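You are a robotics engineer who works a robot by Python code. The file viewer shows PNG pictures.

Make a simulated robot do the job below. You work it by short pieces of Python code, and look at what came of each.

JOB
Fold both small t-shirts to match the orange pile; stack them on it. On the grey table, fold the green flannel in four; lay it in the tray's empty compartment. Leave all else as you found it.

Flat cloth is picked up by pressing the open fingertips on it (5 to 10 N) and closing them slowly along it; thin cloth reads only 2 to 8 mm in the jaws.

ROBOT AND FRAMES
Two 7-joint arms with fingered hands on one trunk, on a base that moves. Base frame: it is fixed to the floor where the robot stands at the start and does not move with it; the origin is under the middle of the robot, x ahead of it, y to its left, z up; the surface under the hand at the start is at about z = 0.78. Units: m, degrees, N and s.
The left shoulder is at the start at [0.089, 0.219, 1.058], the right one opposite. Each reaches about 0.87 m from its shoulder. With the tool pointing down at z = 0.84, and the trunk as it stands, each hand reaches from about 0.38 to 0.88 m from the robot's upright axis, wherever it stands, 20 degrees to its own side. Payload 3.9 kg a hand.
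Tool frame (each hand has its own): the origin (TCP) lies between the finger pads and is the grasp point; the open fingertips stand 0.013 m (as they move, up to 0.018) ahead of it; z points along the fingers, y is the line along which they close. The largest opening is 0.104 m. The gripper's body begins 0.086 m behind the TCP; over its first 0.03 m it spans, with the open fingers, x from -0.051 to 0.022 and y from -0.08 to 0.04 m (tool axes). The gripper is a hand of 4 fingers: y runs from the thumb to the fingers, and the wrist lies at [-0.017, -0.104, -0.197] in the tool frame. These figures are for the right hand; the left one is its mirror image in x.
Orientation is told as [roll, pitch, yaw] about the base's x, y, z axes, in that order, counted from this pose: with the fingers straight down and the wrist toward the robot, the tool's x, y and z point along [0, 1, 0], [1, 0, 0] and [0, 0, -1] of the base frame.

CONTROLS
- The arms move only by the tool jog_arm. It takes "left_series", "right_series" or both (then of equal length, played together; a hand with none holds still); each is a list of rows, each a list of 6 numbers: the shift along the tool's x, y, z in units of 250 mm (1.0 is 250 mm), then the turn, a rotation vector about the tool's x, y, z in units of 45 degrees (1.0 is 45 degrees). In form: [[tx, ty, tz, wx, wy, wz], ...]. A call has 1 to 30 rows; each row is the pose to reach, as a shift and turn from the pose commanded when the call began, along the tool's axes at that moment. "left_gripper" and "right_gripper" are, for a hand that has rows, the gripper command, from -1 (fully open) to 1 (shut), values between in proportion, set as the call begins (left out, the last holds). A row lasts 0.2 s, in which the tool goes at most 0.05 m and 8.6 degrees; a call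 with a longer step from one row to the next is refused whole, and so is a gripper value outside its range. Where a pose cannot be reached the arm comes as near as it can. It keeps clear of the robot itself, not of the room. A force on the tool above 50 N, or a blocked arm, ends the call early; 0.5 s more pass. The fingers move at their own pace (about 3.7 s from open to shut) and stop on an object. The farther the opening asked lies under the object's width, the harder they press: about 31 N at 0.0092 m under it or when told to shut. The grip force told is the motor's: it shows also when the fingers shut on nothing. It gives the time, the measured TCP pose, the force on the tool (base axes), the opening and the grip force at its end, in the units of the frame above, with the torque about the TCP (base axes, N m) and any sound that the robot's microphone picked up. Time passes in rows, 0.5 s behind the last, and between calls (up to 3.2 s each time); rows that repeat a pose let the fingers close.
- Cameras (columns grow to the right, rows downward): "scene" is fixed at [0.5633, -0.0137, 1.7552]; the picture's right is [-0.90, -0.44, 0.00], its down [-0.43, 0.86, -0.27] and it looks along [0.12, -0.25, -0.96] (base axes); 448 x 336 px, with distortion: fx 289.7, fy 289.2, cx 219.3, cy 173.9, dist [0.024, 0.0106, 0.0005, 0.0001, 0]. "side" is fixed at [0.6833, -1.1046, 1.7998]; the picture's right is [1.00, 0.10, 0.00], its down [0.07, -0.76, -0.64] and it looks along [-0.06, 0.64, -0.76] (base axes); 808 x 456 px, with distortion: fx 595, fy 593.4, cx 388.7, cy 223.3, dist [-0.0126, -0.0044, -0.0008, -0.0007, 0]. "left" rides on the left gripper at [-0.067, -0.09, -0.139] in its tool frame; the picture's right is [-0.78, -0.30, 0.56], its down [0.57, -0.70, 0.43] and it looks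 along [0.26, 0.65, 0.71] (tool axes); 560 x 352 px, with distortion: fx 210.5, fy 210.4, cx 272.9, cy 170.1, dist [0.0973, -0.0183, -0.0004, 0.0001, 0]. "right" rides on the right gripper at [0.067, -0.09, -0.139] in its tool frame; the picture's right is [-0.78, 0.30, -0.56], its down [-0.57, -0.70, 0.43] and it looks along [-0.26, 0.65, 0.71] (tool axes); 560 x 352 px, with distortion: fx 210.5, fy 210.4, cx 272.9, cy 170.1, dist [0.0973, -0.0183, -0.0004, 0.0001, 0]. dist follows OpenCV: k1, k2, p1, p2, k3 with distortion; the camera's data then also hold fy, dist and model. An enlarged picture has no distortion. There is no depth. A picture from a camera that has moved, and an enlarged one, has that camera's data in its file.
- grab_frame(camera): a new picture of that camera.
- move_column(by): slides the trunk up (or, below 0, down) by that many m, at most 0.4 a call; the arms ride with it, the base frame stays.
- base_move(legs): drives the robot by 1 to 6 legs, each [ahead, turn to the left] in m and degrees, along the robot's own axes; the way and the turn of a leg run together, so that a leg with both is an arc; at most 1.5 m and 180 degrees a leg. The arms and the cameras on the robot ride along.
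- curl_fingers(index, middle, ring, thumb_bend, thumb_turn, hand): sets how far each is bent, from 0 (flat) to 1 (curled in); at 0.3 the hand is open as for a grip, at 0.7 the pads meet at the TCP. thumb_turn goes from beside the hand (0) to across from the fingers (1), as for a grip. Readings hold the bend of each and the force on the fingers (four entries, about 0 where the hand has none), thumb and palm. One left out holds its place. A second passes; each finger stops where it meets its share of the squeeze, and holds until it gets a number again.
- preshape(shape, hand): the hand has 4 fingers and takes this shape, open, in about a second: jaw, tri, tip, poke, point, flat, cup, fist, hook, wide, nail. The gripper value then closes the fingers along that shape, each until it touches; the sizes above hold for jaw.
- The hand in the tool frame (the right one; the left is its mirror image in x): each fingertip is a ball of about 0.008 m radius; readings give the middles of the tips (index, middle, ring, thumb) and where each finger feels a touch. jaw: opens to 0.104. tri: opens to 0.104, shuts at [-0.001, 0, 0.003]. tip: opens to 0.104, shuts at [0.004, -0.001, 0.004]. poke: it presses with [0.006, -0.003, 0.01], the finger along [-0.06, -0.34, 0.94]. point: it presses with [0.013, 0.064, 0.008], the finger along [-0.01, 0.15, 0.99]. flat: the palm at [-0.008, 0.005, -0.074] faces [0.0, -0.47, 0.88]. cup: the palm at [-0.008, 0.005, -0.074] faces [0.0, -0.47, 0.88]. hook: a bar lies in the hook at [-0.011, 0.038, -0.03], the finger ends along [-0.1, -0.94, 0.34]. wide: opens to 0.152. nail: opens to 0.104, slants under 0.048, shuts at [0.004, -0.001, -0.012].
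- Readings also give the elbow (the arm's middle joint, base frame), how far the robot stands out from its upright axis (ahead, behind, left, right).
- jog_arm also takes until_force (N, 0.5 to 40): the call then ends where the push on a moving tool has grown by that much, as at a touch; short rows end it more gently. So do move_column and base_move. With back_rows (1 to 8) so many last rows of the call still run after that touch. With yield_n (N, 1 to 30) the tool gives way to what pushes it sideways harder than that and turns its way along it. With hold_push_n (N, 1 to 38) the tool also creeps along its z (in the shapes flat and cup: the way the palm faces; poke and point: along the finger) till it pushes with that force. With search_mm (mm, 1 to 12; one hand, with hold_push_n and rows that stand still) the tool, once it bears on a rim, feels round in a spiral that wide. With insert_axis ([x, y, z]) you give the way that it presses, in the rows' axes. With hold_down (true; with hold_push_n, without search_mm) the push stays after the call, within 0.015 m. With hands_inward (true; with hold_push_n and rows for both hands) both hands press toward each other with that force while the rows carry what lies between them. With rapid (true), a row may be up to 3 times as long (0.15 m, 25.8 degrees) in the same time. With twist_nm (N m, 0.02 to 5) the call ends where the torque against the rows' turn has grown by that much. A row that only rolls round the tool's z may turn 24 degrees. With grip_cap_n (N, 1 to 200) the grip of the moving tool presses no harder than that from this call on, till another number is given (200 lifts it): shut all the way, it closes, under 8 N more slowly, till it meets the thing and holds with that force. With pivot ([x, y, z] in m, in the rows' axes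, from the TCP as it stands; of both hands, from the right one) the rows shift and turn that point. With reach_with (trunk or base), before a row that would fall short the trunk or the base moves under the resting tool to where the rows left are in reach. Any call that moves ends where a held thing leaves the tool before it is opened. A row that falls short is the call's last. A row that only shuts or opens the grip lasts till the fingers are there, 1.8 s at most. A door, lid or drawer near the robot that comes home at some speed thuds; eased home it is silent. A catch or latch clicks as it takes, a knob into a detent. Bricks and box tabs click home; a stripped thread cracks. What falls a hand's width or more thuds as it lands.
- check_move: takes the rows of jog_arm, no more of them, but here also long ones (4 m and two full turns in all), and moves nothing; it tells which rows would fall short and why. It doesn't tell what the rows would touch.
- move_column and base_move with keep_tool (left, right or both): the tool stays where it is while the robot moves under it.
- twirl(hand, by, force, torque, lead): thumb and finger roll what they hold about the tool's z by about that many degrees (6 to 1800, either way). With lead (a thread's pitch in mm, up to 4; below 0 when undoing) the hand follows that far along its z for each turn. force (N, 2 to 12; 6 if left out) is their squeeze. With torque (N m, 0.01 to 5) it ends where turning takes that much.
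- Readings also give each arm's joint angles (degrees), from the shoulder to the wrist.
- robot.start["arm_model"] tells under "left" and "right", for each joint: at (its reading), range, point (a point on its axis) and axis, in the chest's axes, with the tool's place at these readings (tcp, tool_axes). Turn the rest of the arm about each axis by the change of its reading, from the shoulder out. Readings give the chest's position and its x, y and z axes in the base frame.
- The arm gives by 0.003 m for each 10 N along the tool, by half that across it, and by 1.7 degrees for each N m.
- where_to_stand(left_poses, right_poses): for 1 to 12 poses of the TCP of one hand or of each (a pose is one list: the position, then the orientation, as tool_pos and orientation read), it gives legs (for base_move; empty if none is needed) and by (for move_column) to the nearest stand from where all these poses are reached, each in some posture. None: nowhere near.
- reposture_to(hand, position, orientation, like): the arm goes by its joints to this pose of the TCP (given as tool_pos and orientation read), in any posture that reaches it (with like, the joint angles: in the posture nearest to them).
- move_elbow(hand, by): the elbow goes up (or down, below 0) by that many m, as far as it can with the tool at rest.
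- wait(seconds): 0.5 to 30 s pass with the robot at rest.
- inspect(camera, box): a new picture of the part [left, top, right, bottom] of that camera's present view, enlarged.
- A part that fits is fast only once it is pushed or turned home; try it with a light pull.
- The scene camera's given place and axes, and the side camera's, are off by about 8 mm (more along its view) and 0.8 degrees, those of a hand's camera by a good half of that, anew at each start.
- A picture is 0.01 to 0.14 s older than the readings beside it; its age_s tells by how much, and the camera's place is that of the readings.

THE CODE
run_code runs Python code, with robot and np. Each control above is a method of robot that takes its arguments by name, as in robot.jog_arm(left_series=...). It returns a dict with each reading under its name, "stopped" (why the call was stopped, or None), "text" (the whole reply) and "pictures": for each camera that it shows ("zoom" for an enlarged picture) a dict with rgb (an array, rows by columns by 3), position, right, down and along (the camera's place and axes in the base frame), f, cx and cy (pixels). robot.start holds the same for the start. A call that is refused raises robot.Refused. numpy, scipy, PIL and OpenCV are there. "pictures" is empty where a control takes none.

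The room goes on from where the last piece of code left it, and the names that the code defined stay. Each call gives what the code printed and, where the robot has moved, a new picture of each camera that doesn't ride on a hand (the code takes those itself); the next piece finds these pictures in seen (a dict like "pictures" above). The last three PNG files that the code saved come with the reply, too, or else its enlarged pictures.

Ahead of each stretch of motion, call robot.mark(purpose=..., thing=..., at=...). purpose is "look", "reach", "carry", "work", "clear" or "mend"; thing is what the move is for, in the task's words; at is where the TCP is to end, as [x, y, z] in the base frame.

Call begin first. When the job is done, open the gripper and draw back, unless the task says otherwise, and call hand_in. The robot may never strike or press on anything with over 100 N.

Request:
begin()

```text
The code runs in /workdir/runs/start0.
t: 0.0
left_tool_pos: [0.5377, 0.0848, 0.9792]
left_orientation: [-0.3, 0.2, -0.4]
left_contact_force: [0.0, 0.0, 0.0]
left_torque: [0.0, 0.0, 0.0]
left_gripper_width: 0.1036
left_gripper_force: 0.0
left_shape: jaw
left_bend: [0.3, 0.3, 0.3, 0.3, 0.98]
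left_finger forces: [0.0, 0.0, 0.0, 0.1, 0.1, 0.1]
left_fingertips: [[-0.0124, 0.0591, 0.003], [0.011, 0.0604, 0.0043], [0.035, 0.0598, 0.0003], [0.0003, -0.06, 0.0009]]
left_joint angles: [68.8, 59.4, -47.1, 127.5, 60.7, -96.4, 74.5]
left_elbow: [0.31, 0.4082, 1.0501]
right_tool_pos: [0.4547, -0.4045, 0.9797]
right_orientation: [0.1, -0.3, -0.2]
right_contact_force: [0.0, 0.0, 0.0]
right_torque: [0.0, 0.0, 0.0]
right_gripper_width: 0.1036
right_gripper_force: 0.1
right_shape: jaw
right_bend: [0.3, 0.3, 0.3, 0.3, 0.98]
right_finger forces: [0.0, 0.0, 0.0, 0.0, 0.1, 0.0]
right_fingertips: [[0.0117, 0.0591, 0.0028], [-0.0107, 0.0603, 0.0042], [-0.0352, 0.059, 0.0], [0.0002, -0.0602, 0.0011]]
right_joint angles: [-15.6, 78.2, 40.1, 131.3, 78.9, -83.7, 30.0]
right_elbow: [0.053, -0.51, 1.0049]
trunk travel left (down, up): [-0.499, 0.441]
robot x, y, heading: [-0.0004, 0.0009, -0.4]
stands out: [0.62, 0.24, 0.48, 0.58]
chest position: [0.0003, -0.0, 1.0458]
chest axes: [[1.0, 0.0, -0.0001], [0.0, 1.0, 0.0001], [0.0001, -0.0001, 1.0]]
at 0 s; pictures: scene, side
```

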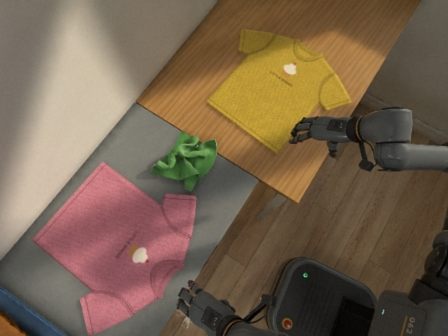

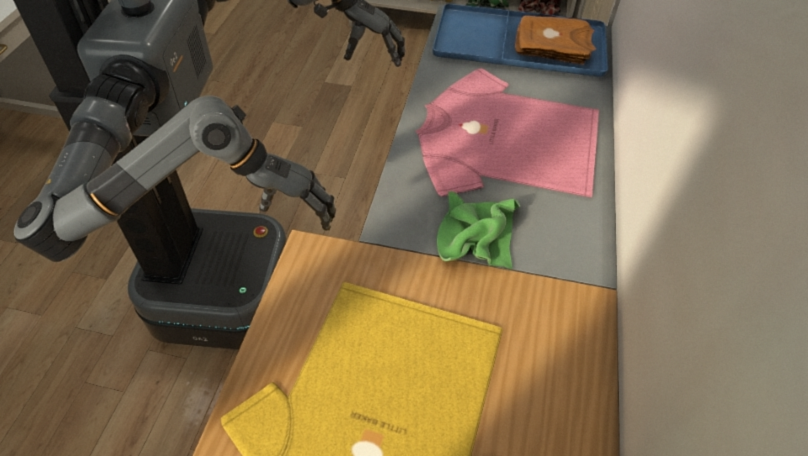

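```python
import numpy as np, cv2, json
from PIL import Image
print(robot.start.keys())
for k,v in robot.start['pictures'].items():
    print(k,{a:b for a,b in v.items() if a!='rgb'})
print(robot.start['arm_model'])
def save(p,name,scale=1):
    im=Image.fromarray(p['rgb'] if isinstance(p,dict) else p)
    if scale!=1: im=im.resize((int(im.width*scale),int(im.height*scale)),Image.LANCZOS)
    im.save(name)
r=robot.inspect(camera='side',box=[420,0,620,100]); z1=r['pictures']['zoom']; print(z1['rgb'].shape,{a:b for a,b in z1.items() if a!='rgb'})
save(z1,'z1.png')
r=robot.inspect(camera='side',box=[500,0,610,75]); z2=r['pictures']['zoom']; save(z2,'z2.png')
r=robot.inspect(camera='side',box=[380,50,630,290]); z3=r['pictures']['zoom']; save(z3,'z3.png')
```

```text
dict_keys(['stopped', 'text', 't', 'left_tool_pos', 'left_orientation', 'left_contact_force', 'left_torque', 'left_gripper_width', 'left_gripper_force', 'left_shape', 'left_bend', 'left_finger forces', 'left_fingertips', 'left_joint angles', 'left_elbow', 'right_tool_pos', 'right_orientation', 'right_contact_force', 'right_torque', 'right_gripper_width', 'right_gripper_force', 'right_shape', 'right_bend', 'right_finger forces', 'right_fingertips', 'right_joint angles', 'right_elbow', 'trunk travel left (down, up)', 'robot x, y, heading', 'stands out', 'chest position', 'chest axes', 'pictures', 'arm_model'])
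scene {'position': array([ 0.5633, -0.0137,  1.7552]), 'right': array([-0.8963, -0.4435,  0.    ]), 'down': array([-0.4266,  0.8621, -0.2736]), 'along': array([ 0.1213, -0.2452, -0.9618]), 'f': 289.7, 'cx': 219.3, 'cy': 173.9, 'fy': 289.2, 'dist': array([0.024 , 0.0106, 0.0005, 0.0001, 0.    ]), 'model': 'radial', 'age_s': 0.049}
right {'position': array([ 0.3638, -0.3374,  1.1187]), 'right': array([ 0.2901, -0.7781,  0.557 ]), 'down': array([-0.7003, -0.5693, -0.4306]), 'along': array([ 0.6522, -0.2652, -0.7101]), 'f': 210.5, 'cx': 272.9, 'cy': 170.1, 'fy': 210.4, 'dist': array([ 0.0973, -0.0183, -0.0004,  0.0001,  0.    ]), 'model': 'radial', 'age_s': 0.029}
left {'position': array([0.4486, 0.0187, 1.1193]), 'right': array([-0.3027, -0.7766, -0.5525]), 'down': array([-0.6983,  0.5753, -0.4259]), 'along': array([ 0.6486,  0.2569, -0.7165]), 'f': 210.5, 'cx': 272.9, 'cy': 170.1, 'fy': 210.4, 'dist': array([ 0.0973, -0.0183, -0.0004,  0.0001,  0.    ]), 'model': 'radial', 'age_s': 0.018}
side {'position': array([ 0.6833, -1.1046,  1.7998]), 'right': array([0.9952, 0.0976, 0.    ]), 'down': array([ 0.0746, -0.7608, -0.6447]), 'along': array([-0.0629,  0.6416, -0.7644]), 'f': 595.0, 'cx': 388.7, 'cy': 223.3, 'fy': 593.4, 'dist': array([-0.0126, -0.0044, -0.0008, -0.0007,  0.    ]), 'model': 'radial', 'age_s': 0.099}
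{'left': {'at': [68.82, 59.43, -47.07, 127.48, 60.75, -96.38, 74.49], 'range': [[-66.0, 170.0], [-23.0, 147.0], [-147.0, 147.0], [2.0, 144.0], [-164.0, 164.0], [-115.0, 115.0], [-172.0, 172.0]], 'point': [[0.0698, 0.1536, 0.0001], [0.089, 0.2193, 0.0126], [0.1489, 0.2818, 0.0077], [0.3096, 0.4084, 0.0044], [0.3539, 0.3092, 0.0358], [0.4338, 0.1037, 0.1302], [0.4668, 0.1032, 0.0862]], 'axis': [[0.0, -0.9554, -0.2954], [0.3612, -0.2755, 0.8909], [-0.6904, -0.7212, 0.0569], [0.1625, -0.2311, -0.9593], [-0.1393, 0.9571, -0.2542], [-0.7729, -0.2656, -0.5763], [-0.5998, 0.009, 0.8001]], 'slides': [False, False, False, False, False, False, False], 'tcp': [0.5376, 0.085, -0.0665], 'tool_axes': [[0.0069, 1.0, -0.0061], [1.0, -0.007, -0.0025], [-0.0025, -0.0061, -1.0]]}, 'right': {'at': [-15.59, 78.22, 40.15, 131.33, 78.93, -83.67, 30.01], 'range': [[-66.0, 170.0], [-23.0, 147.0], [-147.0, 147.0], [2.0, 144.0], [-164.0, 164.0], [-115.0, 115.0], [-172.0, 172.0]], 'point': [[0.0698, -0.1535, 0.0001], [0.0643, -0.2227, 0.0008], [0.053, -0.3072, -0.0154], [0.0531, -0.5102, -0.0409], [0.1498, -0.482, 0.0105], [0.3485, -0.421, 0.13], [0.3819, -0.421, 0.0863]], 'axis': [[0.0, -0.9553, 0.2956], [-0.9632, 0.0795, 0.2567], [-0.1302, -0.9737, -0.1871], [-0.4414, -0.1121, 0.8903], [0.7527, 0.4939, 0.4354], [0.3947, -0.8677, 0.3021], [0.6068, -0.0008, -0.7949]], 'slides': [False, False, False, False, False, False, False], 'tcp': [0.4542, -0.4042, -0.0658], 'tool_axes': [[0.0033, 1.0, 0.0016], [1.0, -0.0033, 0.0062], [0.0062, 0.0016, -1.0]]}}
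(455, 808, 3) {'position': array([ 0.6833, -1.1046,  1.7998]), 'right': array([0.9952, 0.0976, 0.    ]), 'down': array([ 0.0746, -0.7608, -0.6447]), 'along': array([-0.0629,  0.6416, -0.7644]), 'f': 2391.0, 'cx': -125.9, 'cy': 927.6, 'age_s': 0.099}
at 0 s; pictures: z1.png, z2.png, z3.png
```

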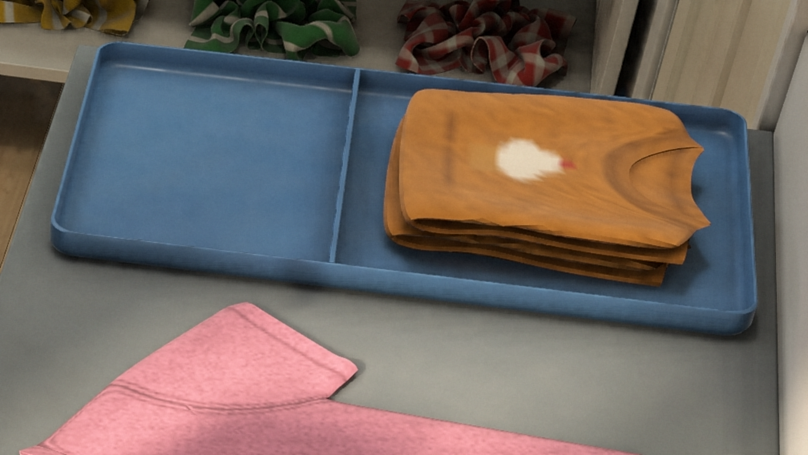

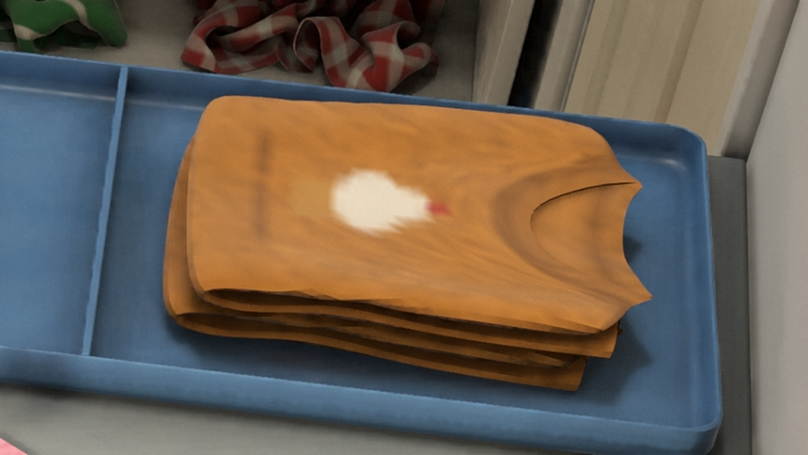

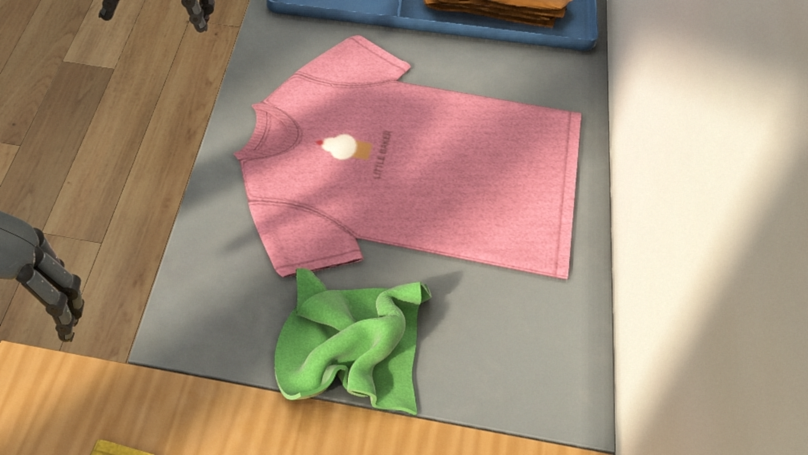

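```python
r=robot.inspect(camera='scene',box=[190,10,370,165]); z4=r['pictures']['zoom']; save(z4,'z4.png',2)
l0=robot.grab_frame(camera='left')['pictures']['left']; r0=robot.grab_frame(camera='right')['pictures']['right']
save(l0,'l0.png',2); save(r0,'r0.png',2)
```

```text
at 0 s; pictures: z4.png, l0.png, r0.png
```

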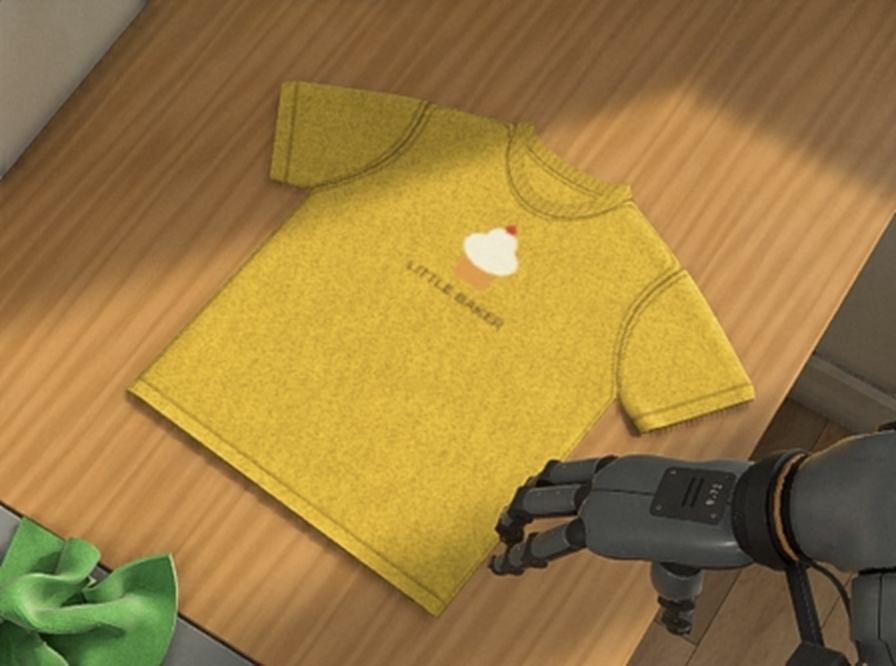

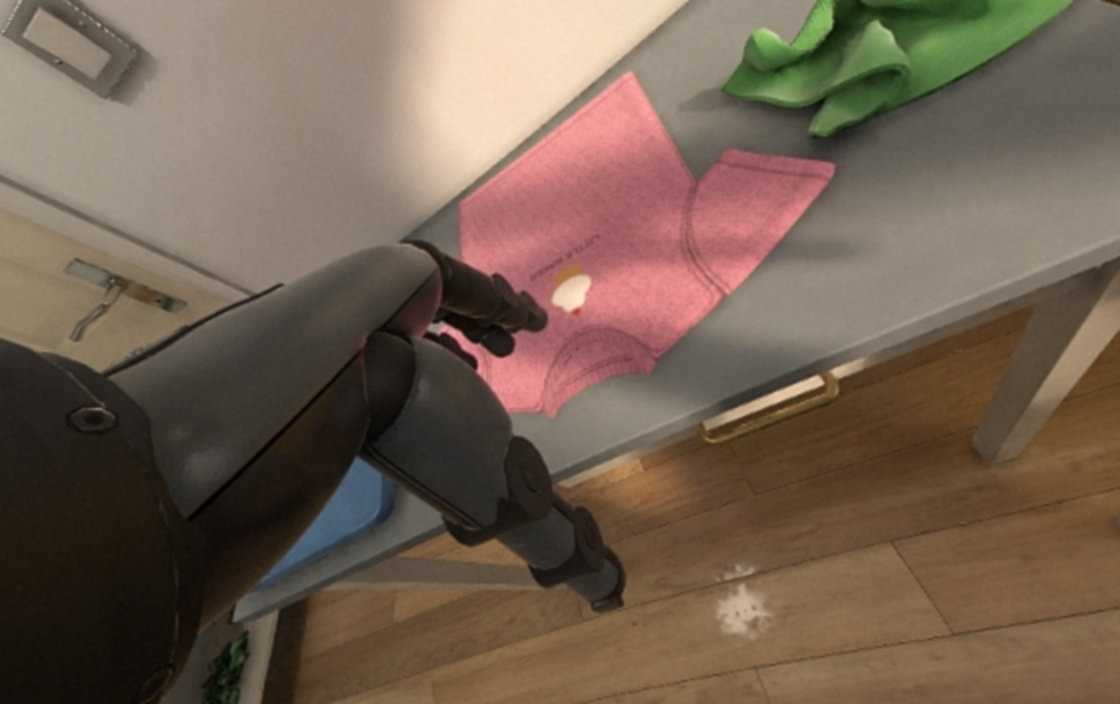

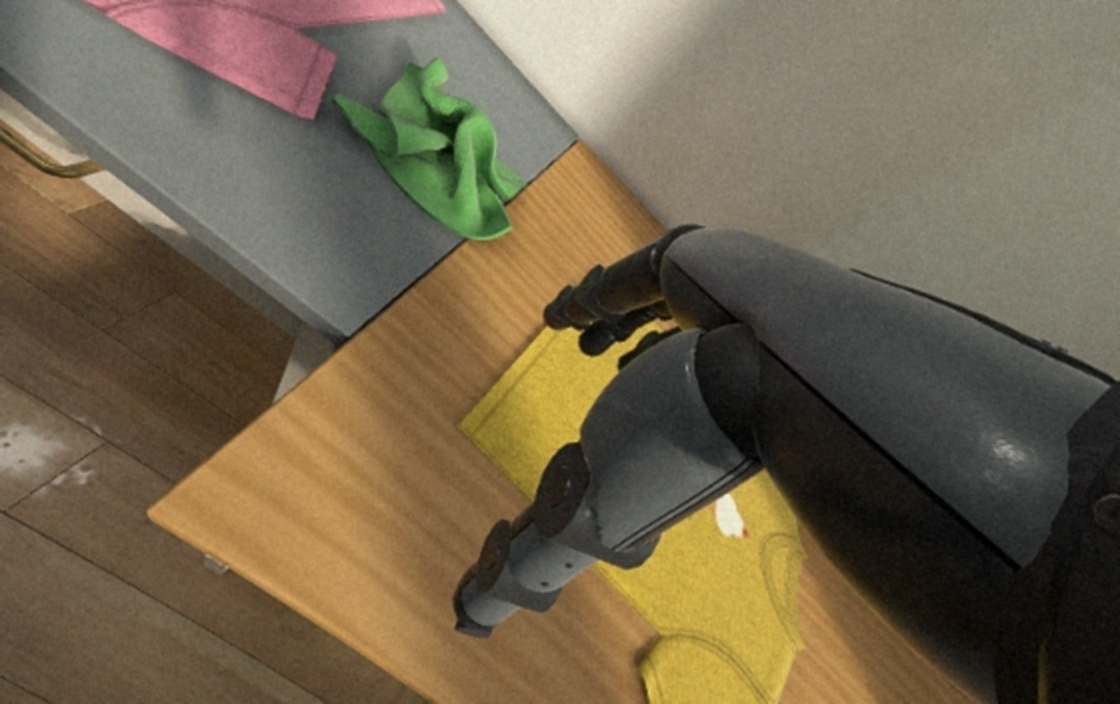

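```python
def Kof(p): return np.array([[p['f'],0,p['cx']],[0,p.get('fy',p['f']),p['cy']],[0,0,1.]])
def Dof(p): return np.array(p.get('dist',np.zeros(5)),float) if p.get('dist',None) is not None else np.zeros(5)
def Rof(p): return np.array([p['right'],p['down'],p['along']],float)
def ray(p,uv):
    n=cv2.undistortPoints(np.array([[uv]],float),Kof(p),Dof(p))[0,0]
    d=Rof(p).T@np.array([n[0],n[1],1.]); return np.array(p['position'],float),d/np.linalg.norm(d)
def onz(p,uv,z=0.78):
    o,d=ray(p,uv); return o+d*(z-o[2])/d[2]
def proj(p,P):
    P=np.asarray(P,float).reshape(-1,3); c=(P-np.array(p['position']))@Rof(p).T
    zz=np.where(c[:,2]>1e-3,c[:,2],np.nan)
    x=c[:,0]/zz;y=c[:,1]/zz;k1,k2,p1,p2,k3=Dof(p);r2=x*x+y*y
    r2=np.where(r2<3.2,r2,np.nan)
    s=1+k1*r2+k2*r2*r2+k3*r2**3
    xd=x*s+2*p1*x*y+p2*(r2+2*x*x); yd=y*s+p1*(r2+2*y*y)+2*p2*x*y
    K=Kof(p); return np.stack([K[0,0]*xd+K[0,2],K[1,1]*yd+K[1,2]],1)
def tri(obs):
    A=np.zeros((3,3));b=np.zeros(3)
    for p,uv in obs:
        o,d=ray(p,uv);M=np.eye(3)-np.outer(d,d);A+=M;b+=M@o
    X=np.linalg.solve(A,b)
    return X,[float(np.linalg.norm(np.cross(X-ray(p,uv)[0],ray(p,uv)[1]))) for p,uv in obs]
def ortho(p,xr,yr,z=0.78,res=0.001,grid=0.05):
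    # image: up = +x, left = +y
    xs=np.arange(xr[1],xr[0],-res);ys=np.arange(yr[1],yr[0],-res)
    X,Y=np.meshgrid(xs,ys,indexing='ij')
    uv=proj(p,np.stack([X.ravel(),Y.ravel(),np.full(X.size,z)],1)); uv=np.nan_to_num(uv,nan=-1e4).astype(np.float32)
    im=cv2.remap(p['rgb'],uv[:,0].reshape(X.shape),uv[:,1].reshape(X.shape),cv2.INTER_CUBIC)
    im=np.ascontiguousarray(im)
    if grid:
        ov=im.copy()
        for g in np.arange(np.ceil(xr[0]/grid),xr[1]/grid+1e-9):
            r_=int(round((xr[1]-g*grid)/res));cv2.line(ov,(0,r_),(im.shape[1],r_),(255,255,255),1)
        for g in np.arange(np.ceil(yr[0]/grid),yr[1]/grid+1e-9):
            c_=int(round((yr[1]-g*grid)/res));cv2.line(ov,(c_,0),(c_,im.shape[0]),(255,255,255),1)
        im=cv2.addWeighted(im,0.75,ov,0.25,0)
        for g in np.arange(np.ceil(xr[0]/grid),xr[1]/grid+1e-9):
            r_=int(round((xr[1]-g*grid)/res));cv2.putText(im,'%.2f'%(g*grid),(2,r_-2),0,0.4,(0,255,255),1)
        for g in np.arange(np.ceil(yr[0]/grid),yr[1]/grid+1e-9):
            c_=int(round((yr[1]-g*grid)/res));cv2.putText(im,'%.2f'%(g*grid),(c_+2,12),0,0.4,(0,255,255),1)
    return im
S0=robot.start['pictures']
save(ortho(S0['side'],(0.25,1.2),(-1.05,0.75),res=0.0012,grid=0.1),'a.png')
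save(ortho(S0['scene'],(0.25,1.2),(-1.05,0.75),res=0.0012,grid=0.1),'b.png')
```

```text
at 0 s; pictures: a.png, b.png
```

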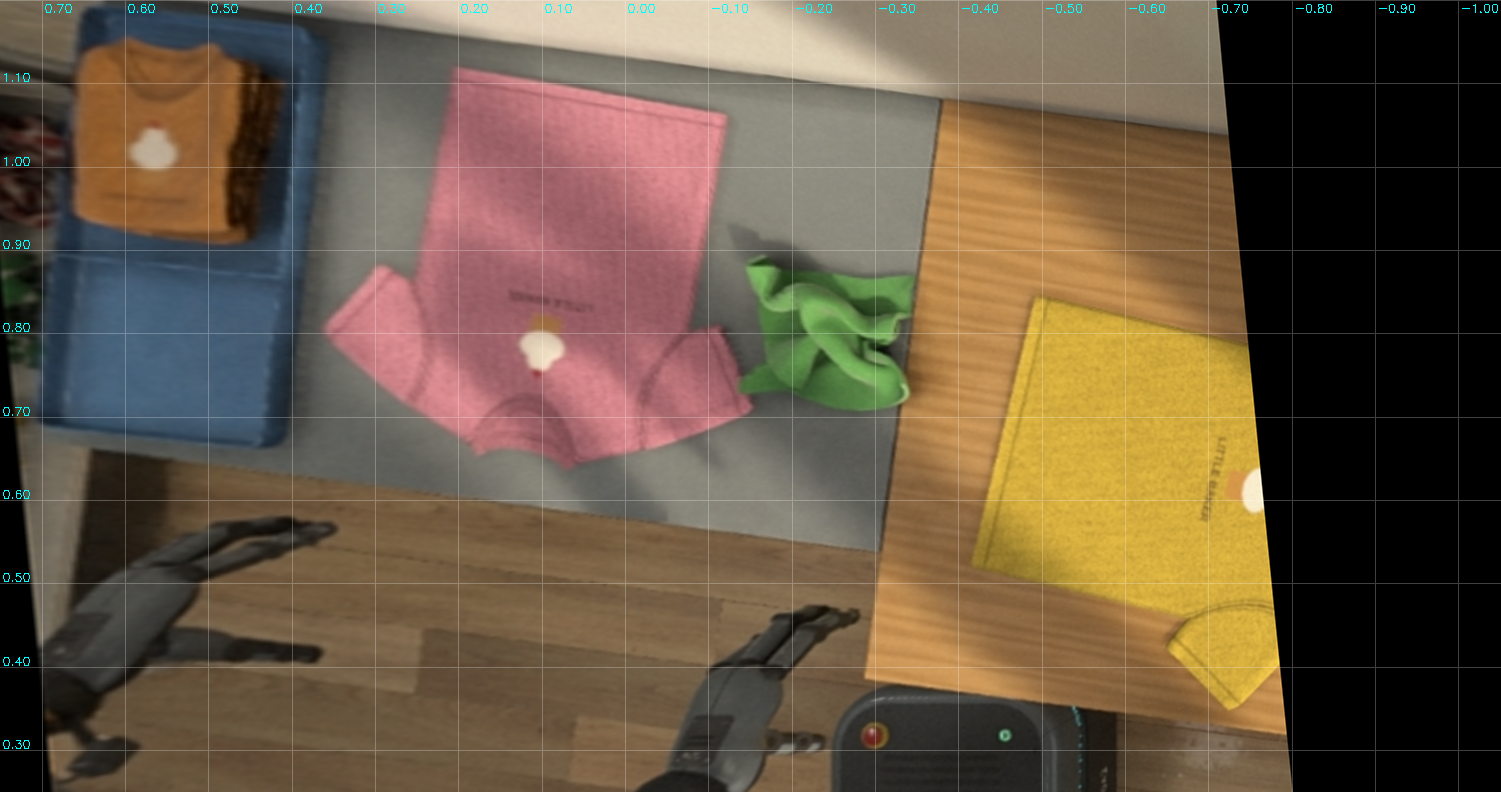

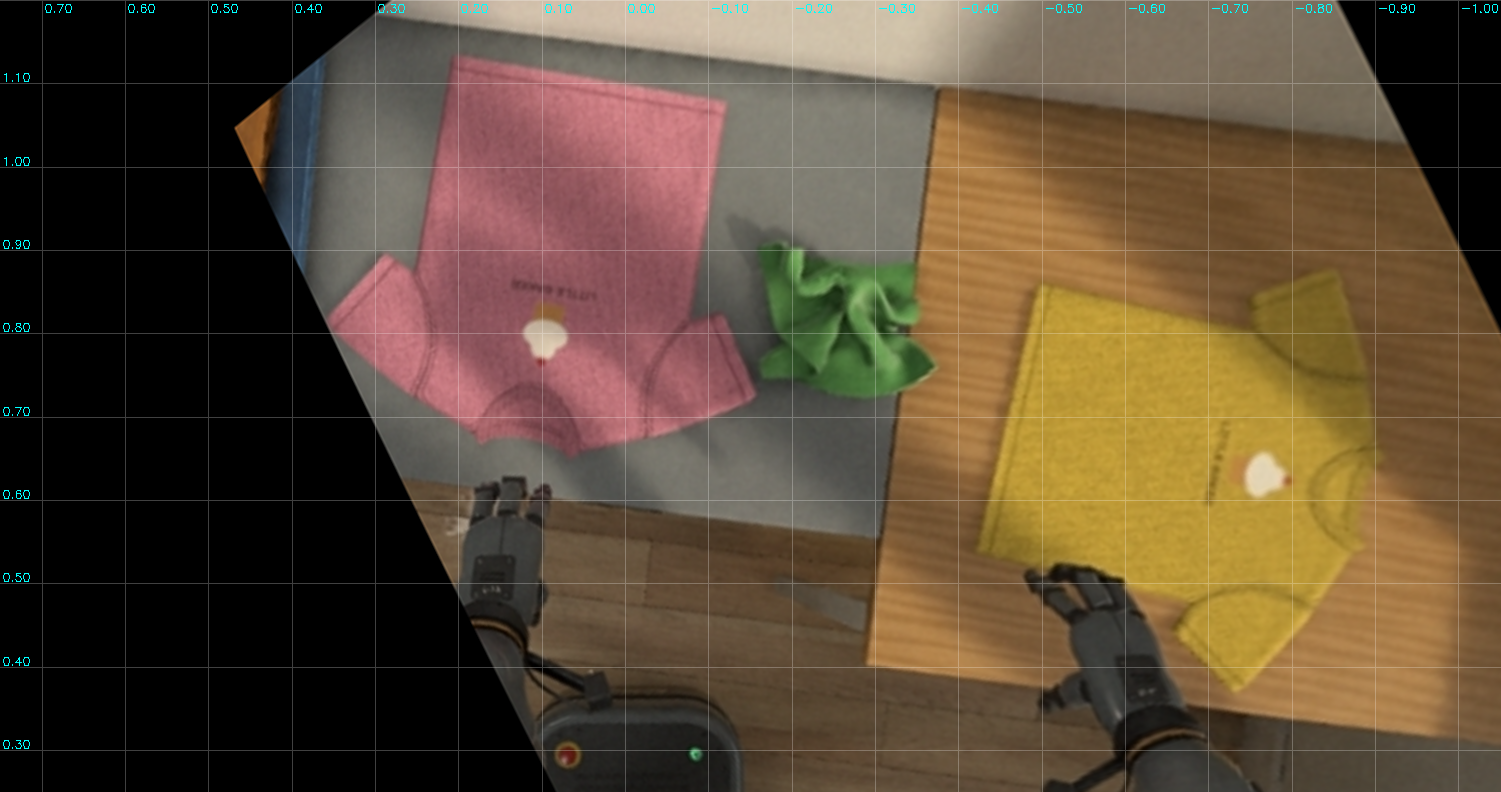

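```python
def boxfor(p,xr,yr,z,m=4):
    P=np.array([[x,y,z] for x in xr for y in yr]); uv=proj(p,P); H,W=p['rgb'].shape[:2]
    return [max(0,np.nanmin(uv[:,0])-m),max(0,np.nanmin(uv[:,1])-m),min(W,np.nanmax(uv[:,0])+m),min(H,np.nanmax(uv[:,1])+m)]
def hires(cam,box=None,k=3):
    """undistorted k-times mosaic of a camera's view (or of a box of it)"""
    p=robot.grab_frame(camera=cam)['pictures'][cam]; H,W=p['rgb'].shape[:2]
    if box is None: box=[0,0,W,H]
    f=p['f']*k; l,t,r_,b=box
    out=np.zeros((int((b-t)*k),int((r_-l)*k),3),np.float32); wt=np.zeros(out.shape[:2],np.float32)
    cx=(p['cx']-l)*k; cy=(p['cy']-t)*k
    tw,th=W/k,H/k
    nx=max(1,int(np.ceil((r_-l-tw)/(tw*0.9)))+1); ny=max(1,int(np.ceil((b-t-th)/(th*0.9)))+1)
    for x0 in np.linspace(l,max(l,r_-tw),nx):
        for y0 in np.linspace(t,max(t,b-th),ny):
            x0=min(x0,W-tw);y0=min(y0,H-th)
            z=robot.inspect(camera=cam,box=[int(x0),int(y0),int(min(W,x0+tw)),int(min(H,y0+th))])['pictures']['zoom']
            Hm=np.array([[f,0,cx],[0,f,cy],[0,0,1]])@Rof(p)@Rof(z).T@np.linalg.inv(Kof(z))
            h,w=z['rgb'].shape[:2]; m=np.outer(np.minimum(np.arange(h)+1,h-np.arange(h)),np.minimum(np.arange(w)+1,w-np.arange(w))).astype(np.float32)
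            a=cv2.warpPerspective(z['rgb'].astype(np.float32),Hm,out.shape[1::-1],flags=cv2.INTER_LINEAR,borderMode=cv2.BORDER_REPLICATE); mm=cv2.warpPerspective(m,Hm,out.shape[1::-1])
            out+=a*mm[...,None]; wt+=mm
    q={k_:p[k_] for k_ in('position','right','down','along')}; q.update(f=f,cx=cx,cy=cy,rgb=np.clip(out/np.maximum(wt,1e-6)[...,None],0,255).astype(np.uint8),cam=cam)
    return q
import time;t0=time.time()
H0={c:hires(c) for c in('scene','side')}
print(time.time()-t0)
save(H0['scene'],'a.png');save(H0['side'],'b.png',0.8)
```

```text
16.62332010269165
at 0 s; pictures: a.png, b.png
```

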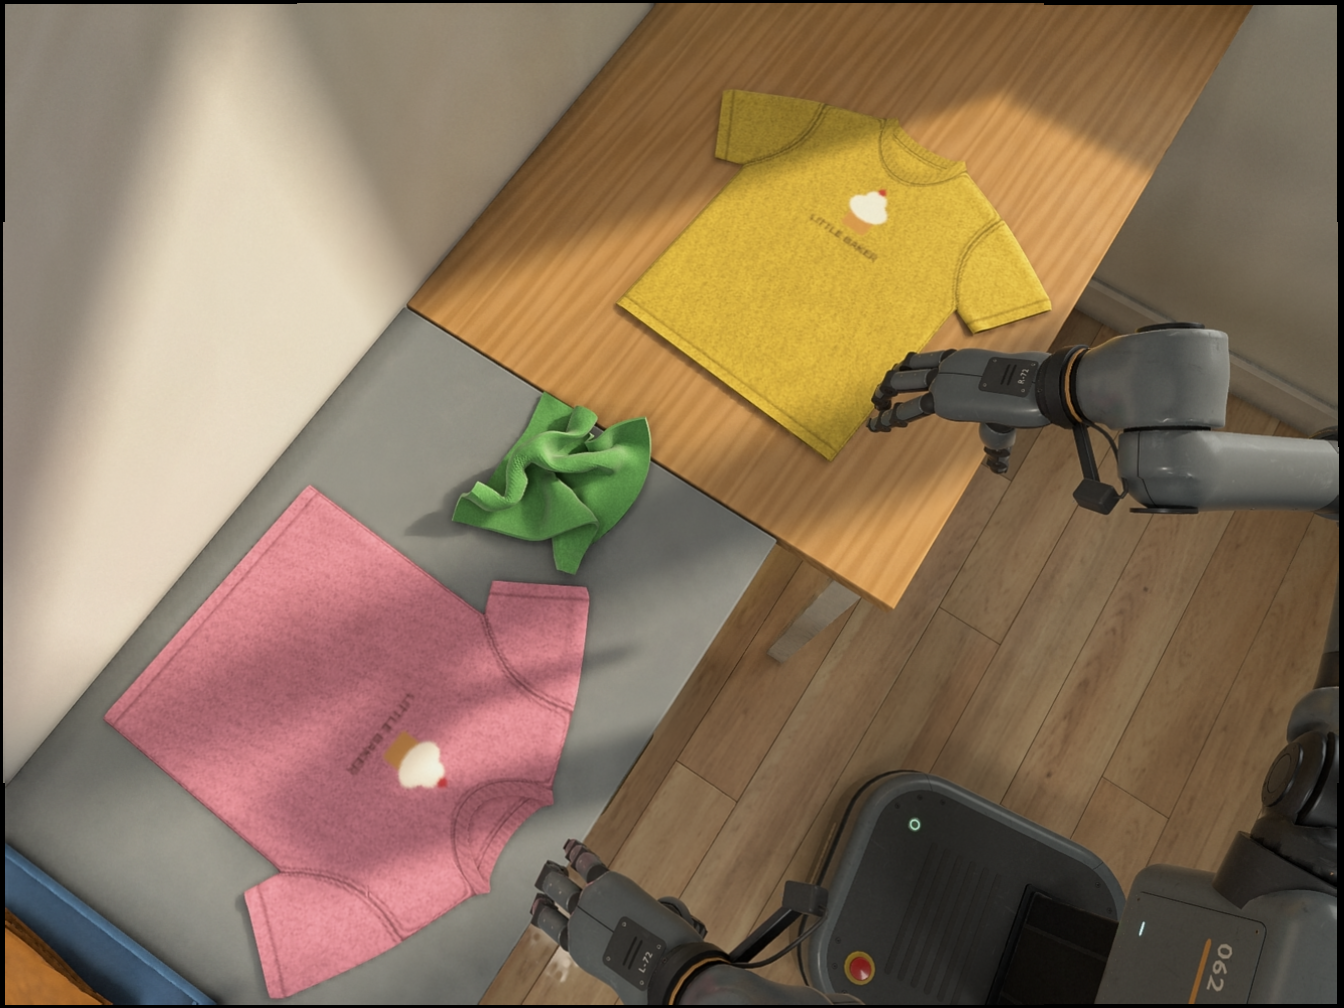

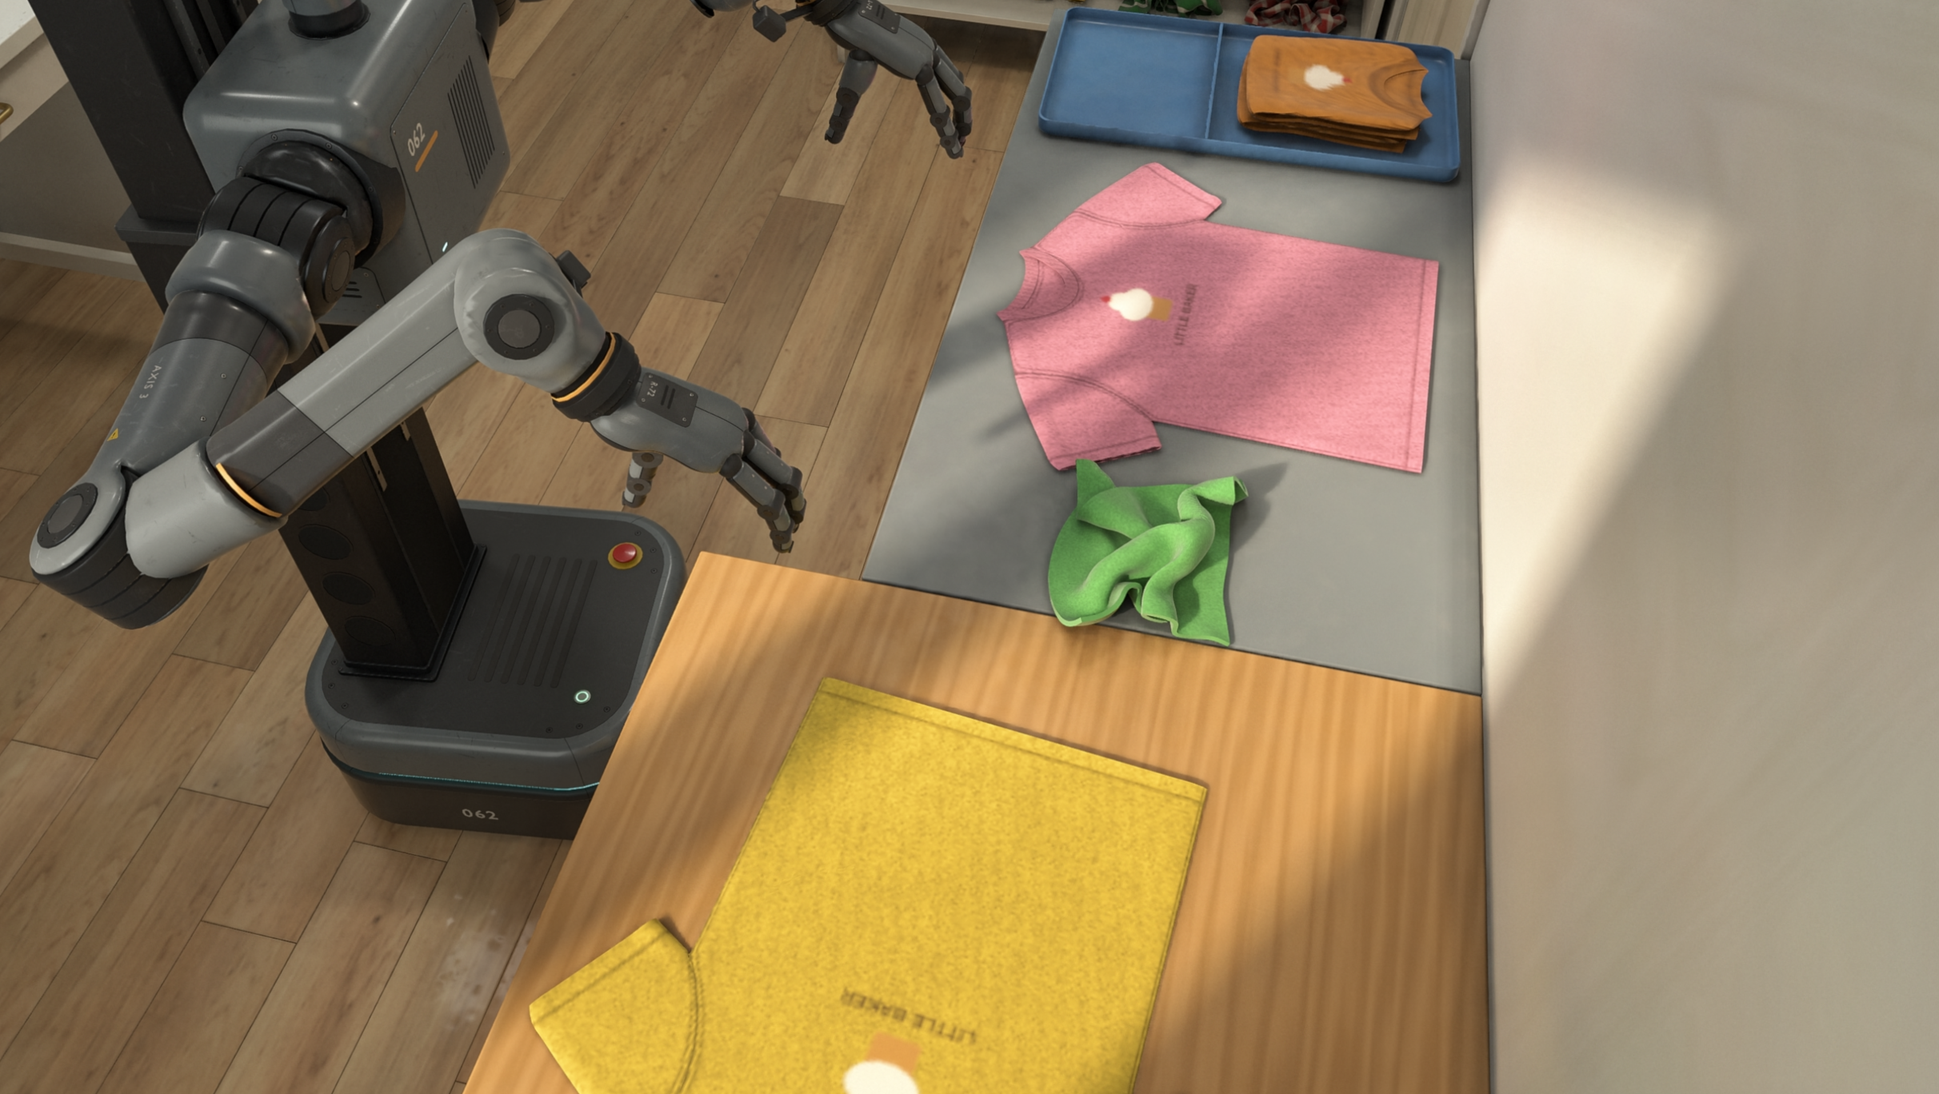

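```python
H0['left']=hires('left',k=2.5);H0['right']=hires('right',k=2.5)
save(H0['left'],'a.png');save(H0['right'],'b.png')
```

```text
at 0 s; pictures: a.png, b.png
```

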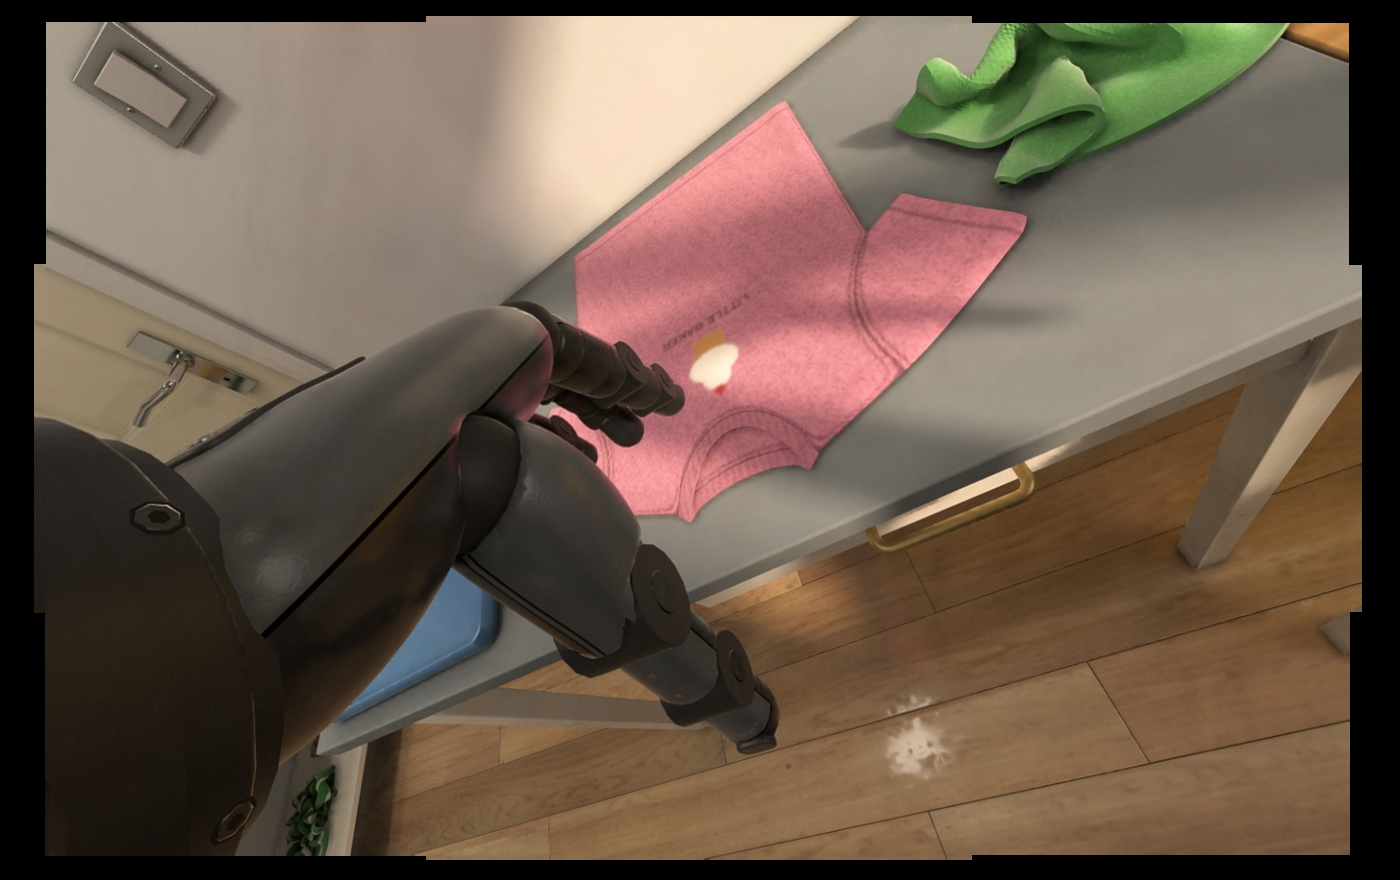

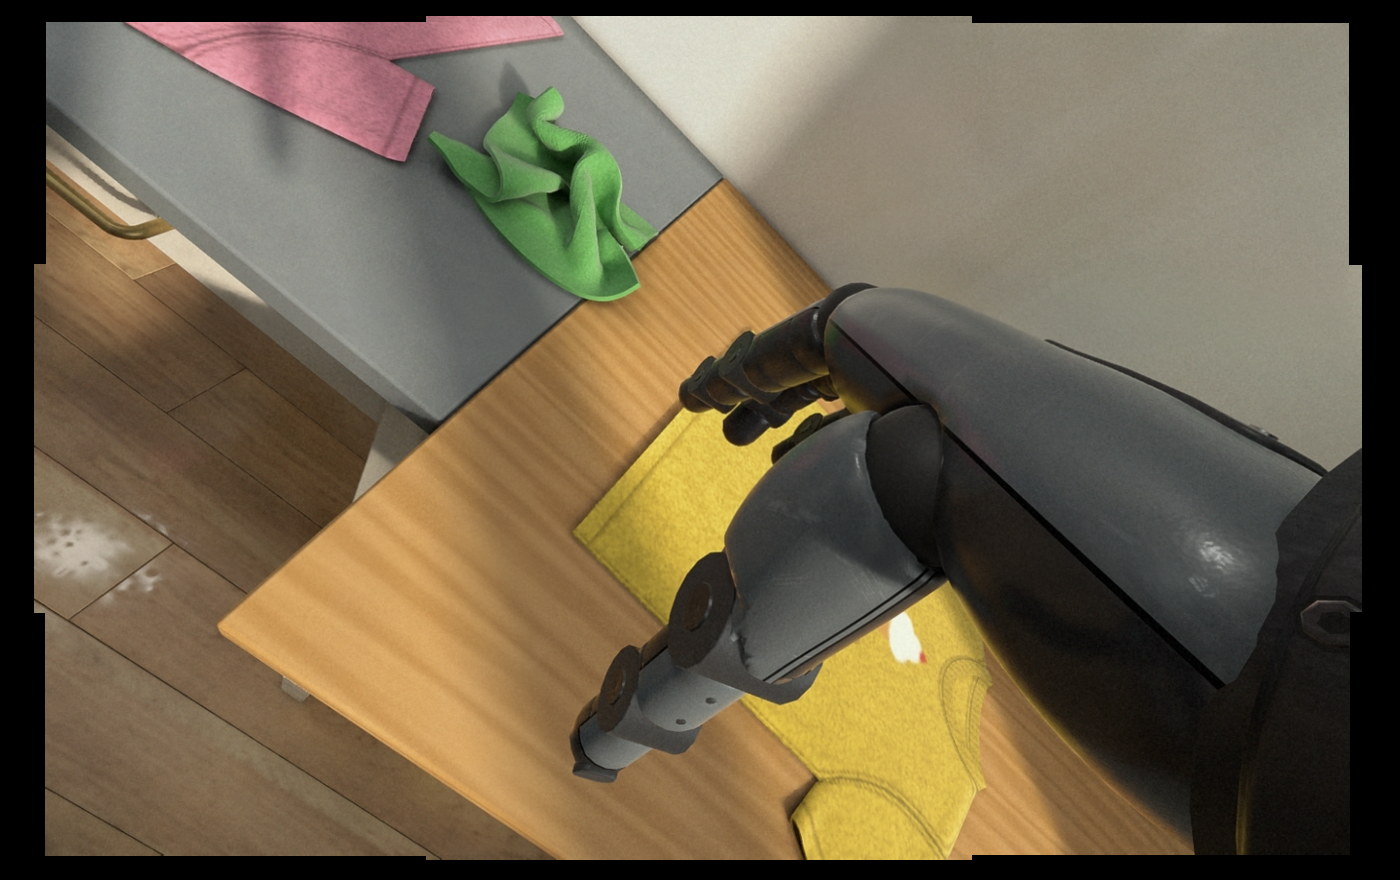

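```python
from scipy.spatial.transform import Rotation as Ro
from scipy.optimize import least_squares
O={
'pHR':dict(scene=(310,485),side=(1422,472),left=(785,101),right=(564,34)),
'pHL':dict(scene=(105,718),side=(1439,262),left=(575,259)),
'pAR':dict(scene=(485,613),side=(1156,421),left=(866,232),right=(392,60)),
'pS1':dict(scene=(493,581),side=(1161,448),left=(903,194),right=(434,87)),
'pS2':dict(scene=(589,589),side=(1058,471),left=(1027,215),right=(404,162)),
'pch':dict(scene=(442,783),side=(1105,299),left=(720,390)),
'pCR':dict(scene=(553,803),side=(997,316),left=(811,469)),
'pCL':dict(scene=(488,893),side=(1020,252),left=(691,521)),
'wj':dict(scene=(408,305),side=(1481,695),right=(723,178)),
'wc':dict(scene=(893,608),side=(701,552),right=(218,627)),
'yHN':dict(scene=(831,461),side=(826,678),right=(573,534)),
'yHF':dict(scene=(616,304),side=(1207,787)),
'yAN':dict(scene=(956,310),side=(692,951),right=(818,779)),
'ych':dict(scene=(883,192),right=(922,658)),
'yS1':dict(scene=(975,333),side=(657,918),right=(792,818)),
'led':dict(scene=(914,824),side=(582,696)),
'btn':dict(scene=(860,967),side=(624,552)),
}
for k in O: O[k]={c:(np.array(v)/0.8 if c=='side' else np.array(v,float)) for c,v in O[k].items()}
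cams=['scene','side','left','right']
def adj(p,d):
    q=dict(p);R=Ro.from_rotvec(d[3:]).as_matrix()
    q['position']=np.array(p['position'])+d[:3]
    for a in('right','down','along'):q[a]=R@np.array(p[a])
    return q
names=list(O);X0=np.array([tri([(H0[c],v) for c,v in O[k].items()])[0] for k in names])
def res(x):
    D=x[:24].reshape(4,6);X=x[26:].reshape(-1,3);r=[]
    C={c:adj(H0[c],D[i]) for i,c in enumerate(cams)}
    for j,k in enumerate(names):
        for c,v in O[k].items(): r+=list((proj(C[c],X[j])[0]-v)/2.0)
        if k[0] in'py': r.append((X[j,2]-x[24]-0.005)/0.002)
        if k[0]=='w': r.append((X[j,2]-x[24])/0.002)
    for i,c in enumerate(cams):
        s=1 if i<2 else 0.65
        r+=list(D[i,:3]/(0.006*s))+list(D[i,3:]/np.radians(0.55*s))
    r.append((x[24]-0.78)/0.01);r.append(x[25])
    return np.array(r)
sol=least_squares(res,np.r_[np.zeros(24),0.78,0,X0.ravel()])
D=sol.x[:24].reshape(4,6);print(np.round(D[:,:3]*1000,1),np.round(np.degrees(D[:,3:]),2),sol.x[24],np.sqrt(np.mean(sol.fun**2)))
PT=dict(zip(names,sol.x[26:].reshape(-1,3)))
for k in names:print(k,np.round(PT[k],3))
CD=dict(zip(cams,D));C0={c:adj(H0[c],CD[c]) for c in cams}
def sd(u,v,z=0.78):return np.round(onz(C0['side'],(u/0.8,v/0.8),z),3)
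def sc(u,v,z=0.78):return np.round(onz(C0['scene'],(u,v),z),3)
print('wood leg foot',sc(778,660,0),onz(C0['right'],(295,690),0),'grey leg R',onz(C0['left'],(1198,565),0),'grey leg L',onz(C0['left'],(700,728),0))
print('right wall',sc(1090,315,0),sc(1300,440,0))
print('base top', sc(915,775,0.27),sc(825,920,0.27),sc(1100,870,0.27), sd(310,680,0.25),sd(560,760,0.25),sd(690,580,0.25))
print('handle',tri([(C0['left'],(1027,490)),(C0['right'],(130,232))]))
print('grey front',sd(863,579),sd(1040,60),'wall',sd(1481,695),sd(1470,60))
save(ortho(C0['side'],(0.55,1.25),(-0.4,0.75),res=0.0008,grid=0.05,z=0.783),'a.png')
save(ortho(C0['scene'],(0.3,1.25),(-1.0,0.4),res=0.001,grid=0.05,z=0.783),'b.png')
```

```text
[[ 1.8 -2.5  1.2]
 [-2.7 -2.5 -4.2]
 [-2.5  1.7  3.9]
 [ 2.8  0.3 -2.2]] [[ 0.13  0.16 -0.54]
 [ 0.14 -0.31 -0.34]
 [ 0.18 -0.23  0.39]
 [-0.38  0.28  0.07]] 0.7770779301250376 0.4531264414285286
pHR [ 1.072 -0.126  0.782]
pHL [1.132 0.2   0.782]
pAR [ 0.815 -0.08   0.781]
pS1 [ 0.82  -0.119  0.783]
pS2 [ 0.721 -0.158  0.782]
pch [0.763 0.1   0.783]
pCR [0.648 0.066 0.78 ]
pCL [0.667 0.173 0.782]
wj [ 1.09  -0.381  0.778]
wc [ 0.397 -0.289  0.778]
yHN [ 0.53  -0.42   0.782]
yHF [ 0.853 -0.496  0.782]
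yAN [ 0.466 -0.673  0.782]
ych [ 0.613 -0.793  0.782]
yS1 [ 0.435 -0.651  0.783]
led [ 0.143 -0.117  0.251]
btn [0.145 0.118 0.26 ]
wood leg foot [ 0.434 -0.307  0.   ] [ 0.4332722 -0.3268654  0.       ] grey leg R [ 0.5889628  -0.26284155  0.        ] grey leg L [0.71820056 0.67133155 0.        ]
right wall [ 0.112 -1.32   0.   ] [-0.391 -1.23  -0.   ]
base top [ 0.176 -0.188  0.27 ] [0.224 0.079 0.27 ] [-0.143 -0.18   0.27 ] [-0.216 -0.126  0.25 ] [ 0.139 -0.213  0.25 ] [0.243 0.085 0.25 ]
handle (array([ 0.59352712, -0.04885497,  0.67881978]), [0.001780764322551385, 0.0017807643225514409])
grey front [ 0.549 -0.307  0.78 ] [0.672 0.57  0.78 ] wall [ 1.09  -0.382  0.78 ] [1.23  0.627 0.78 ]
at 0 s; pictures: a.png, b.png
```

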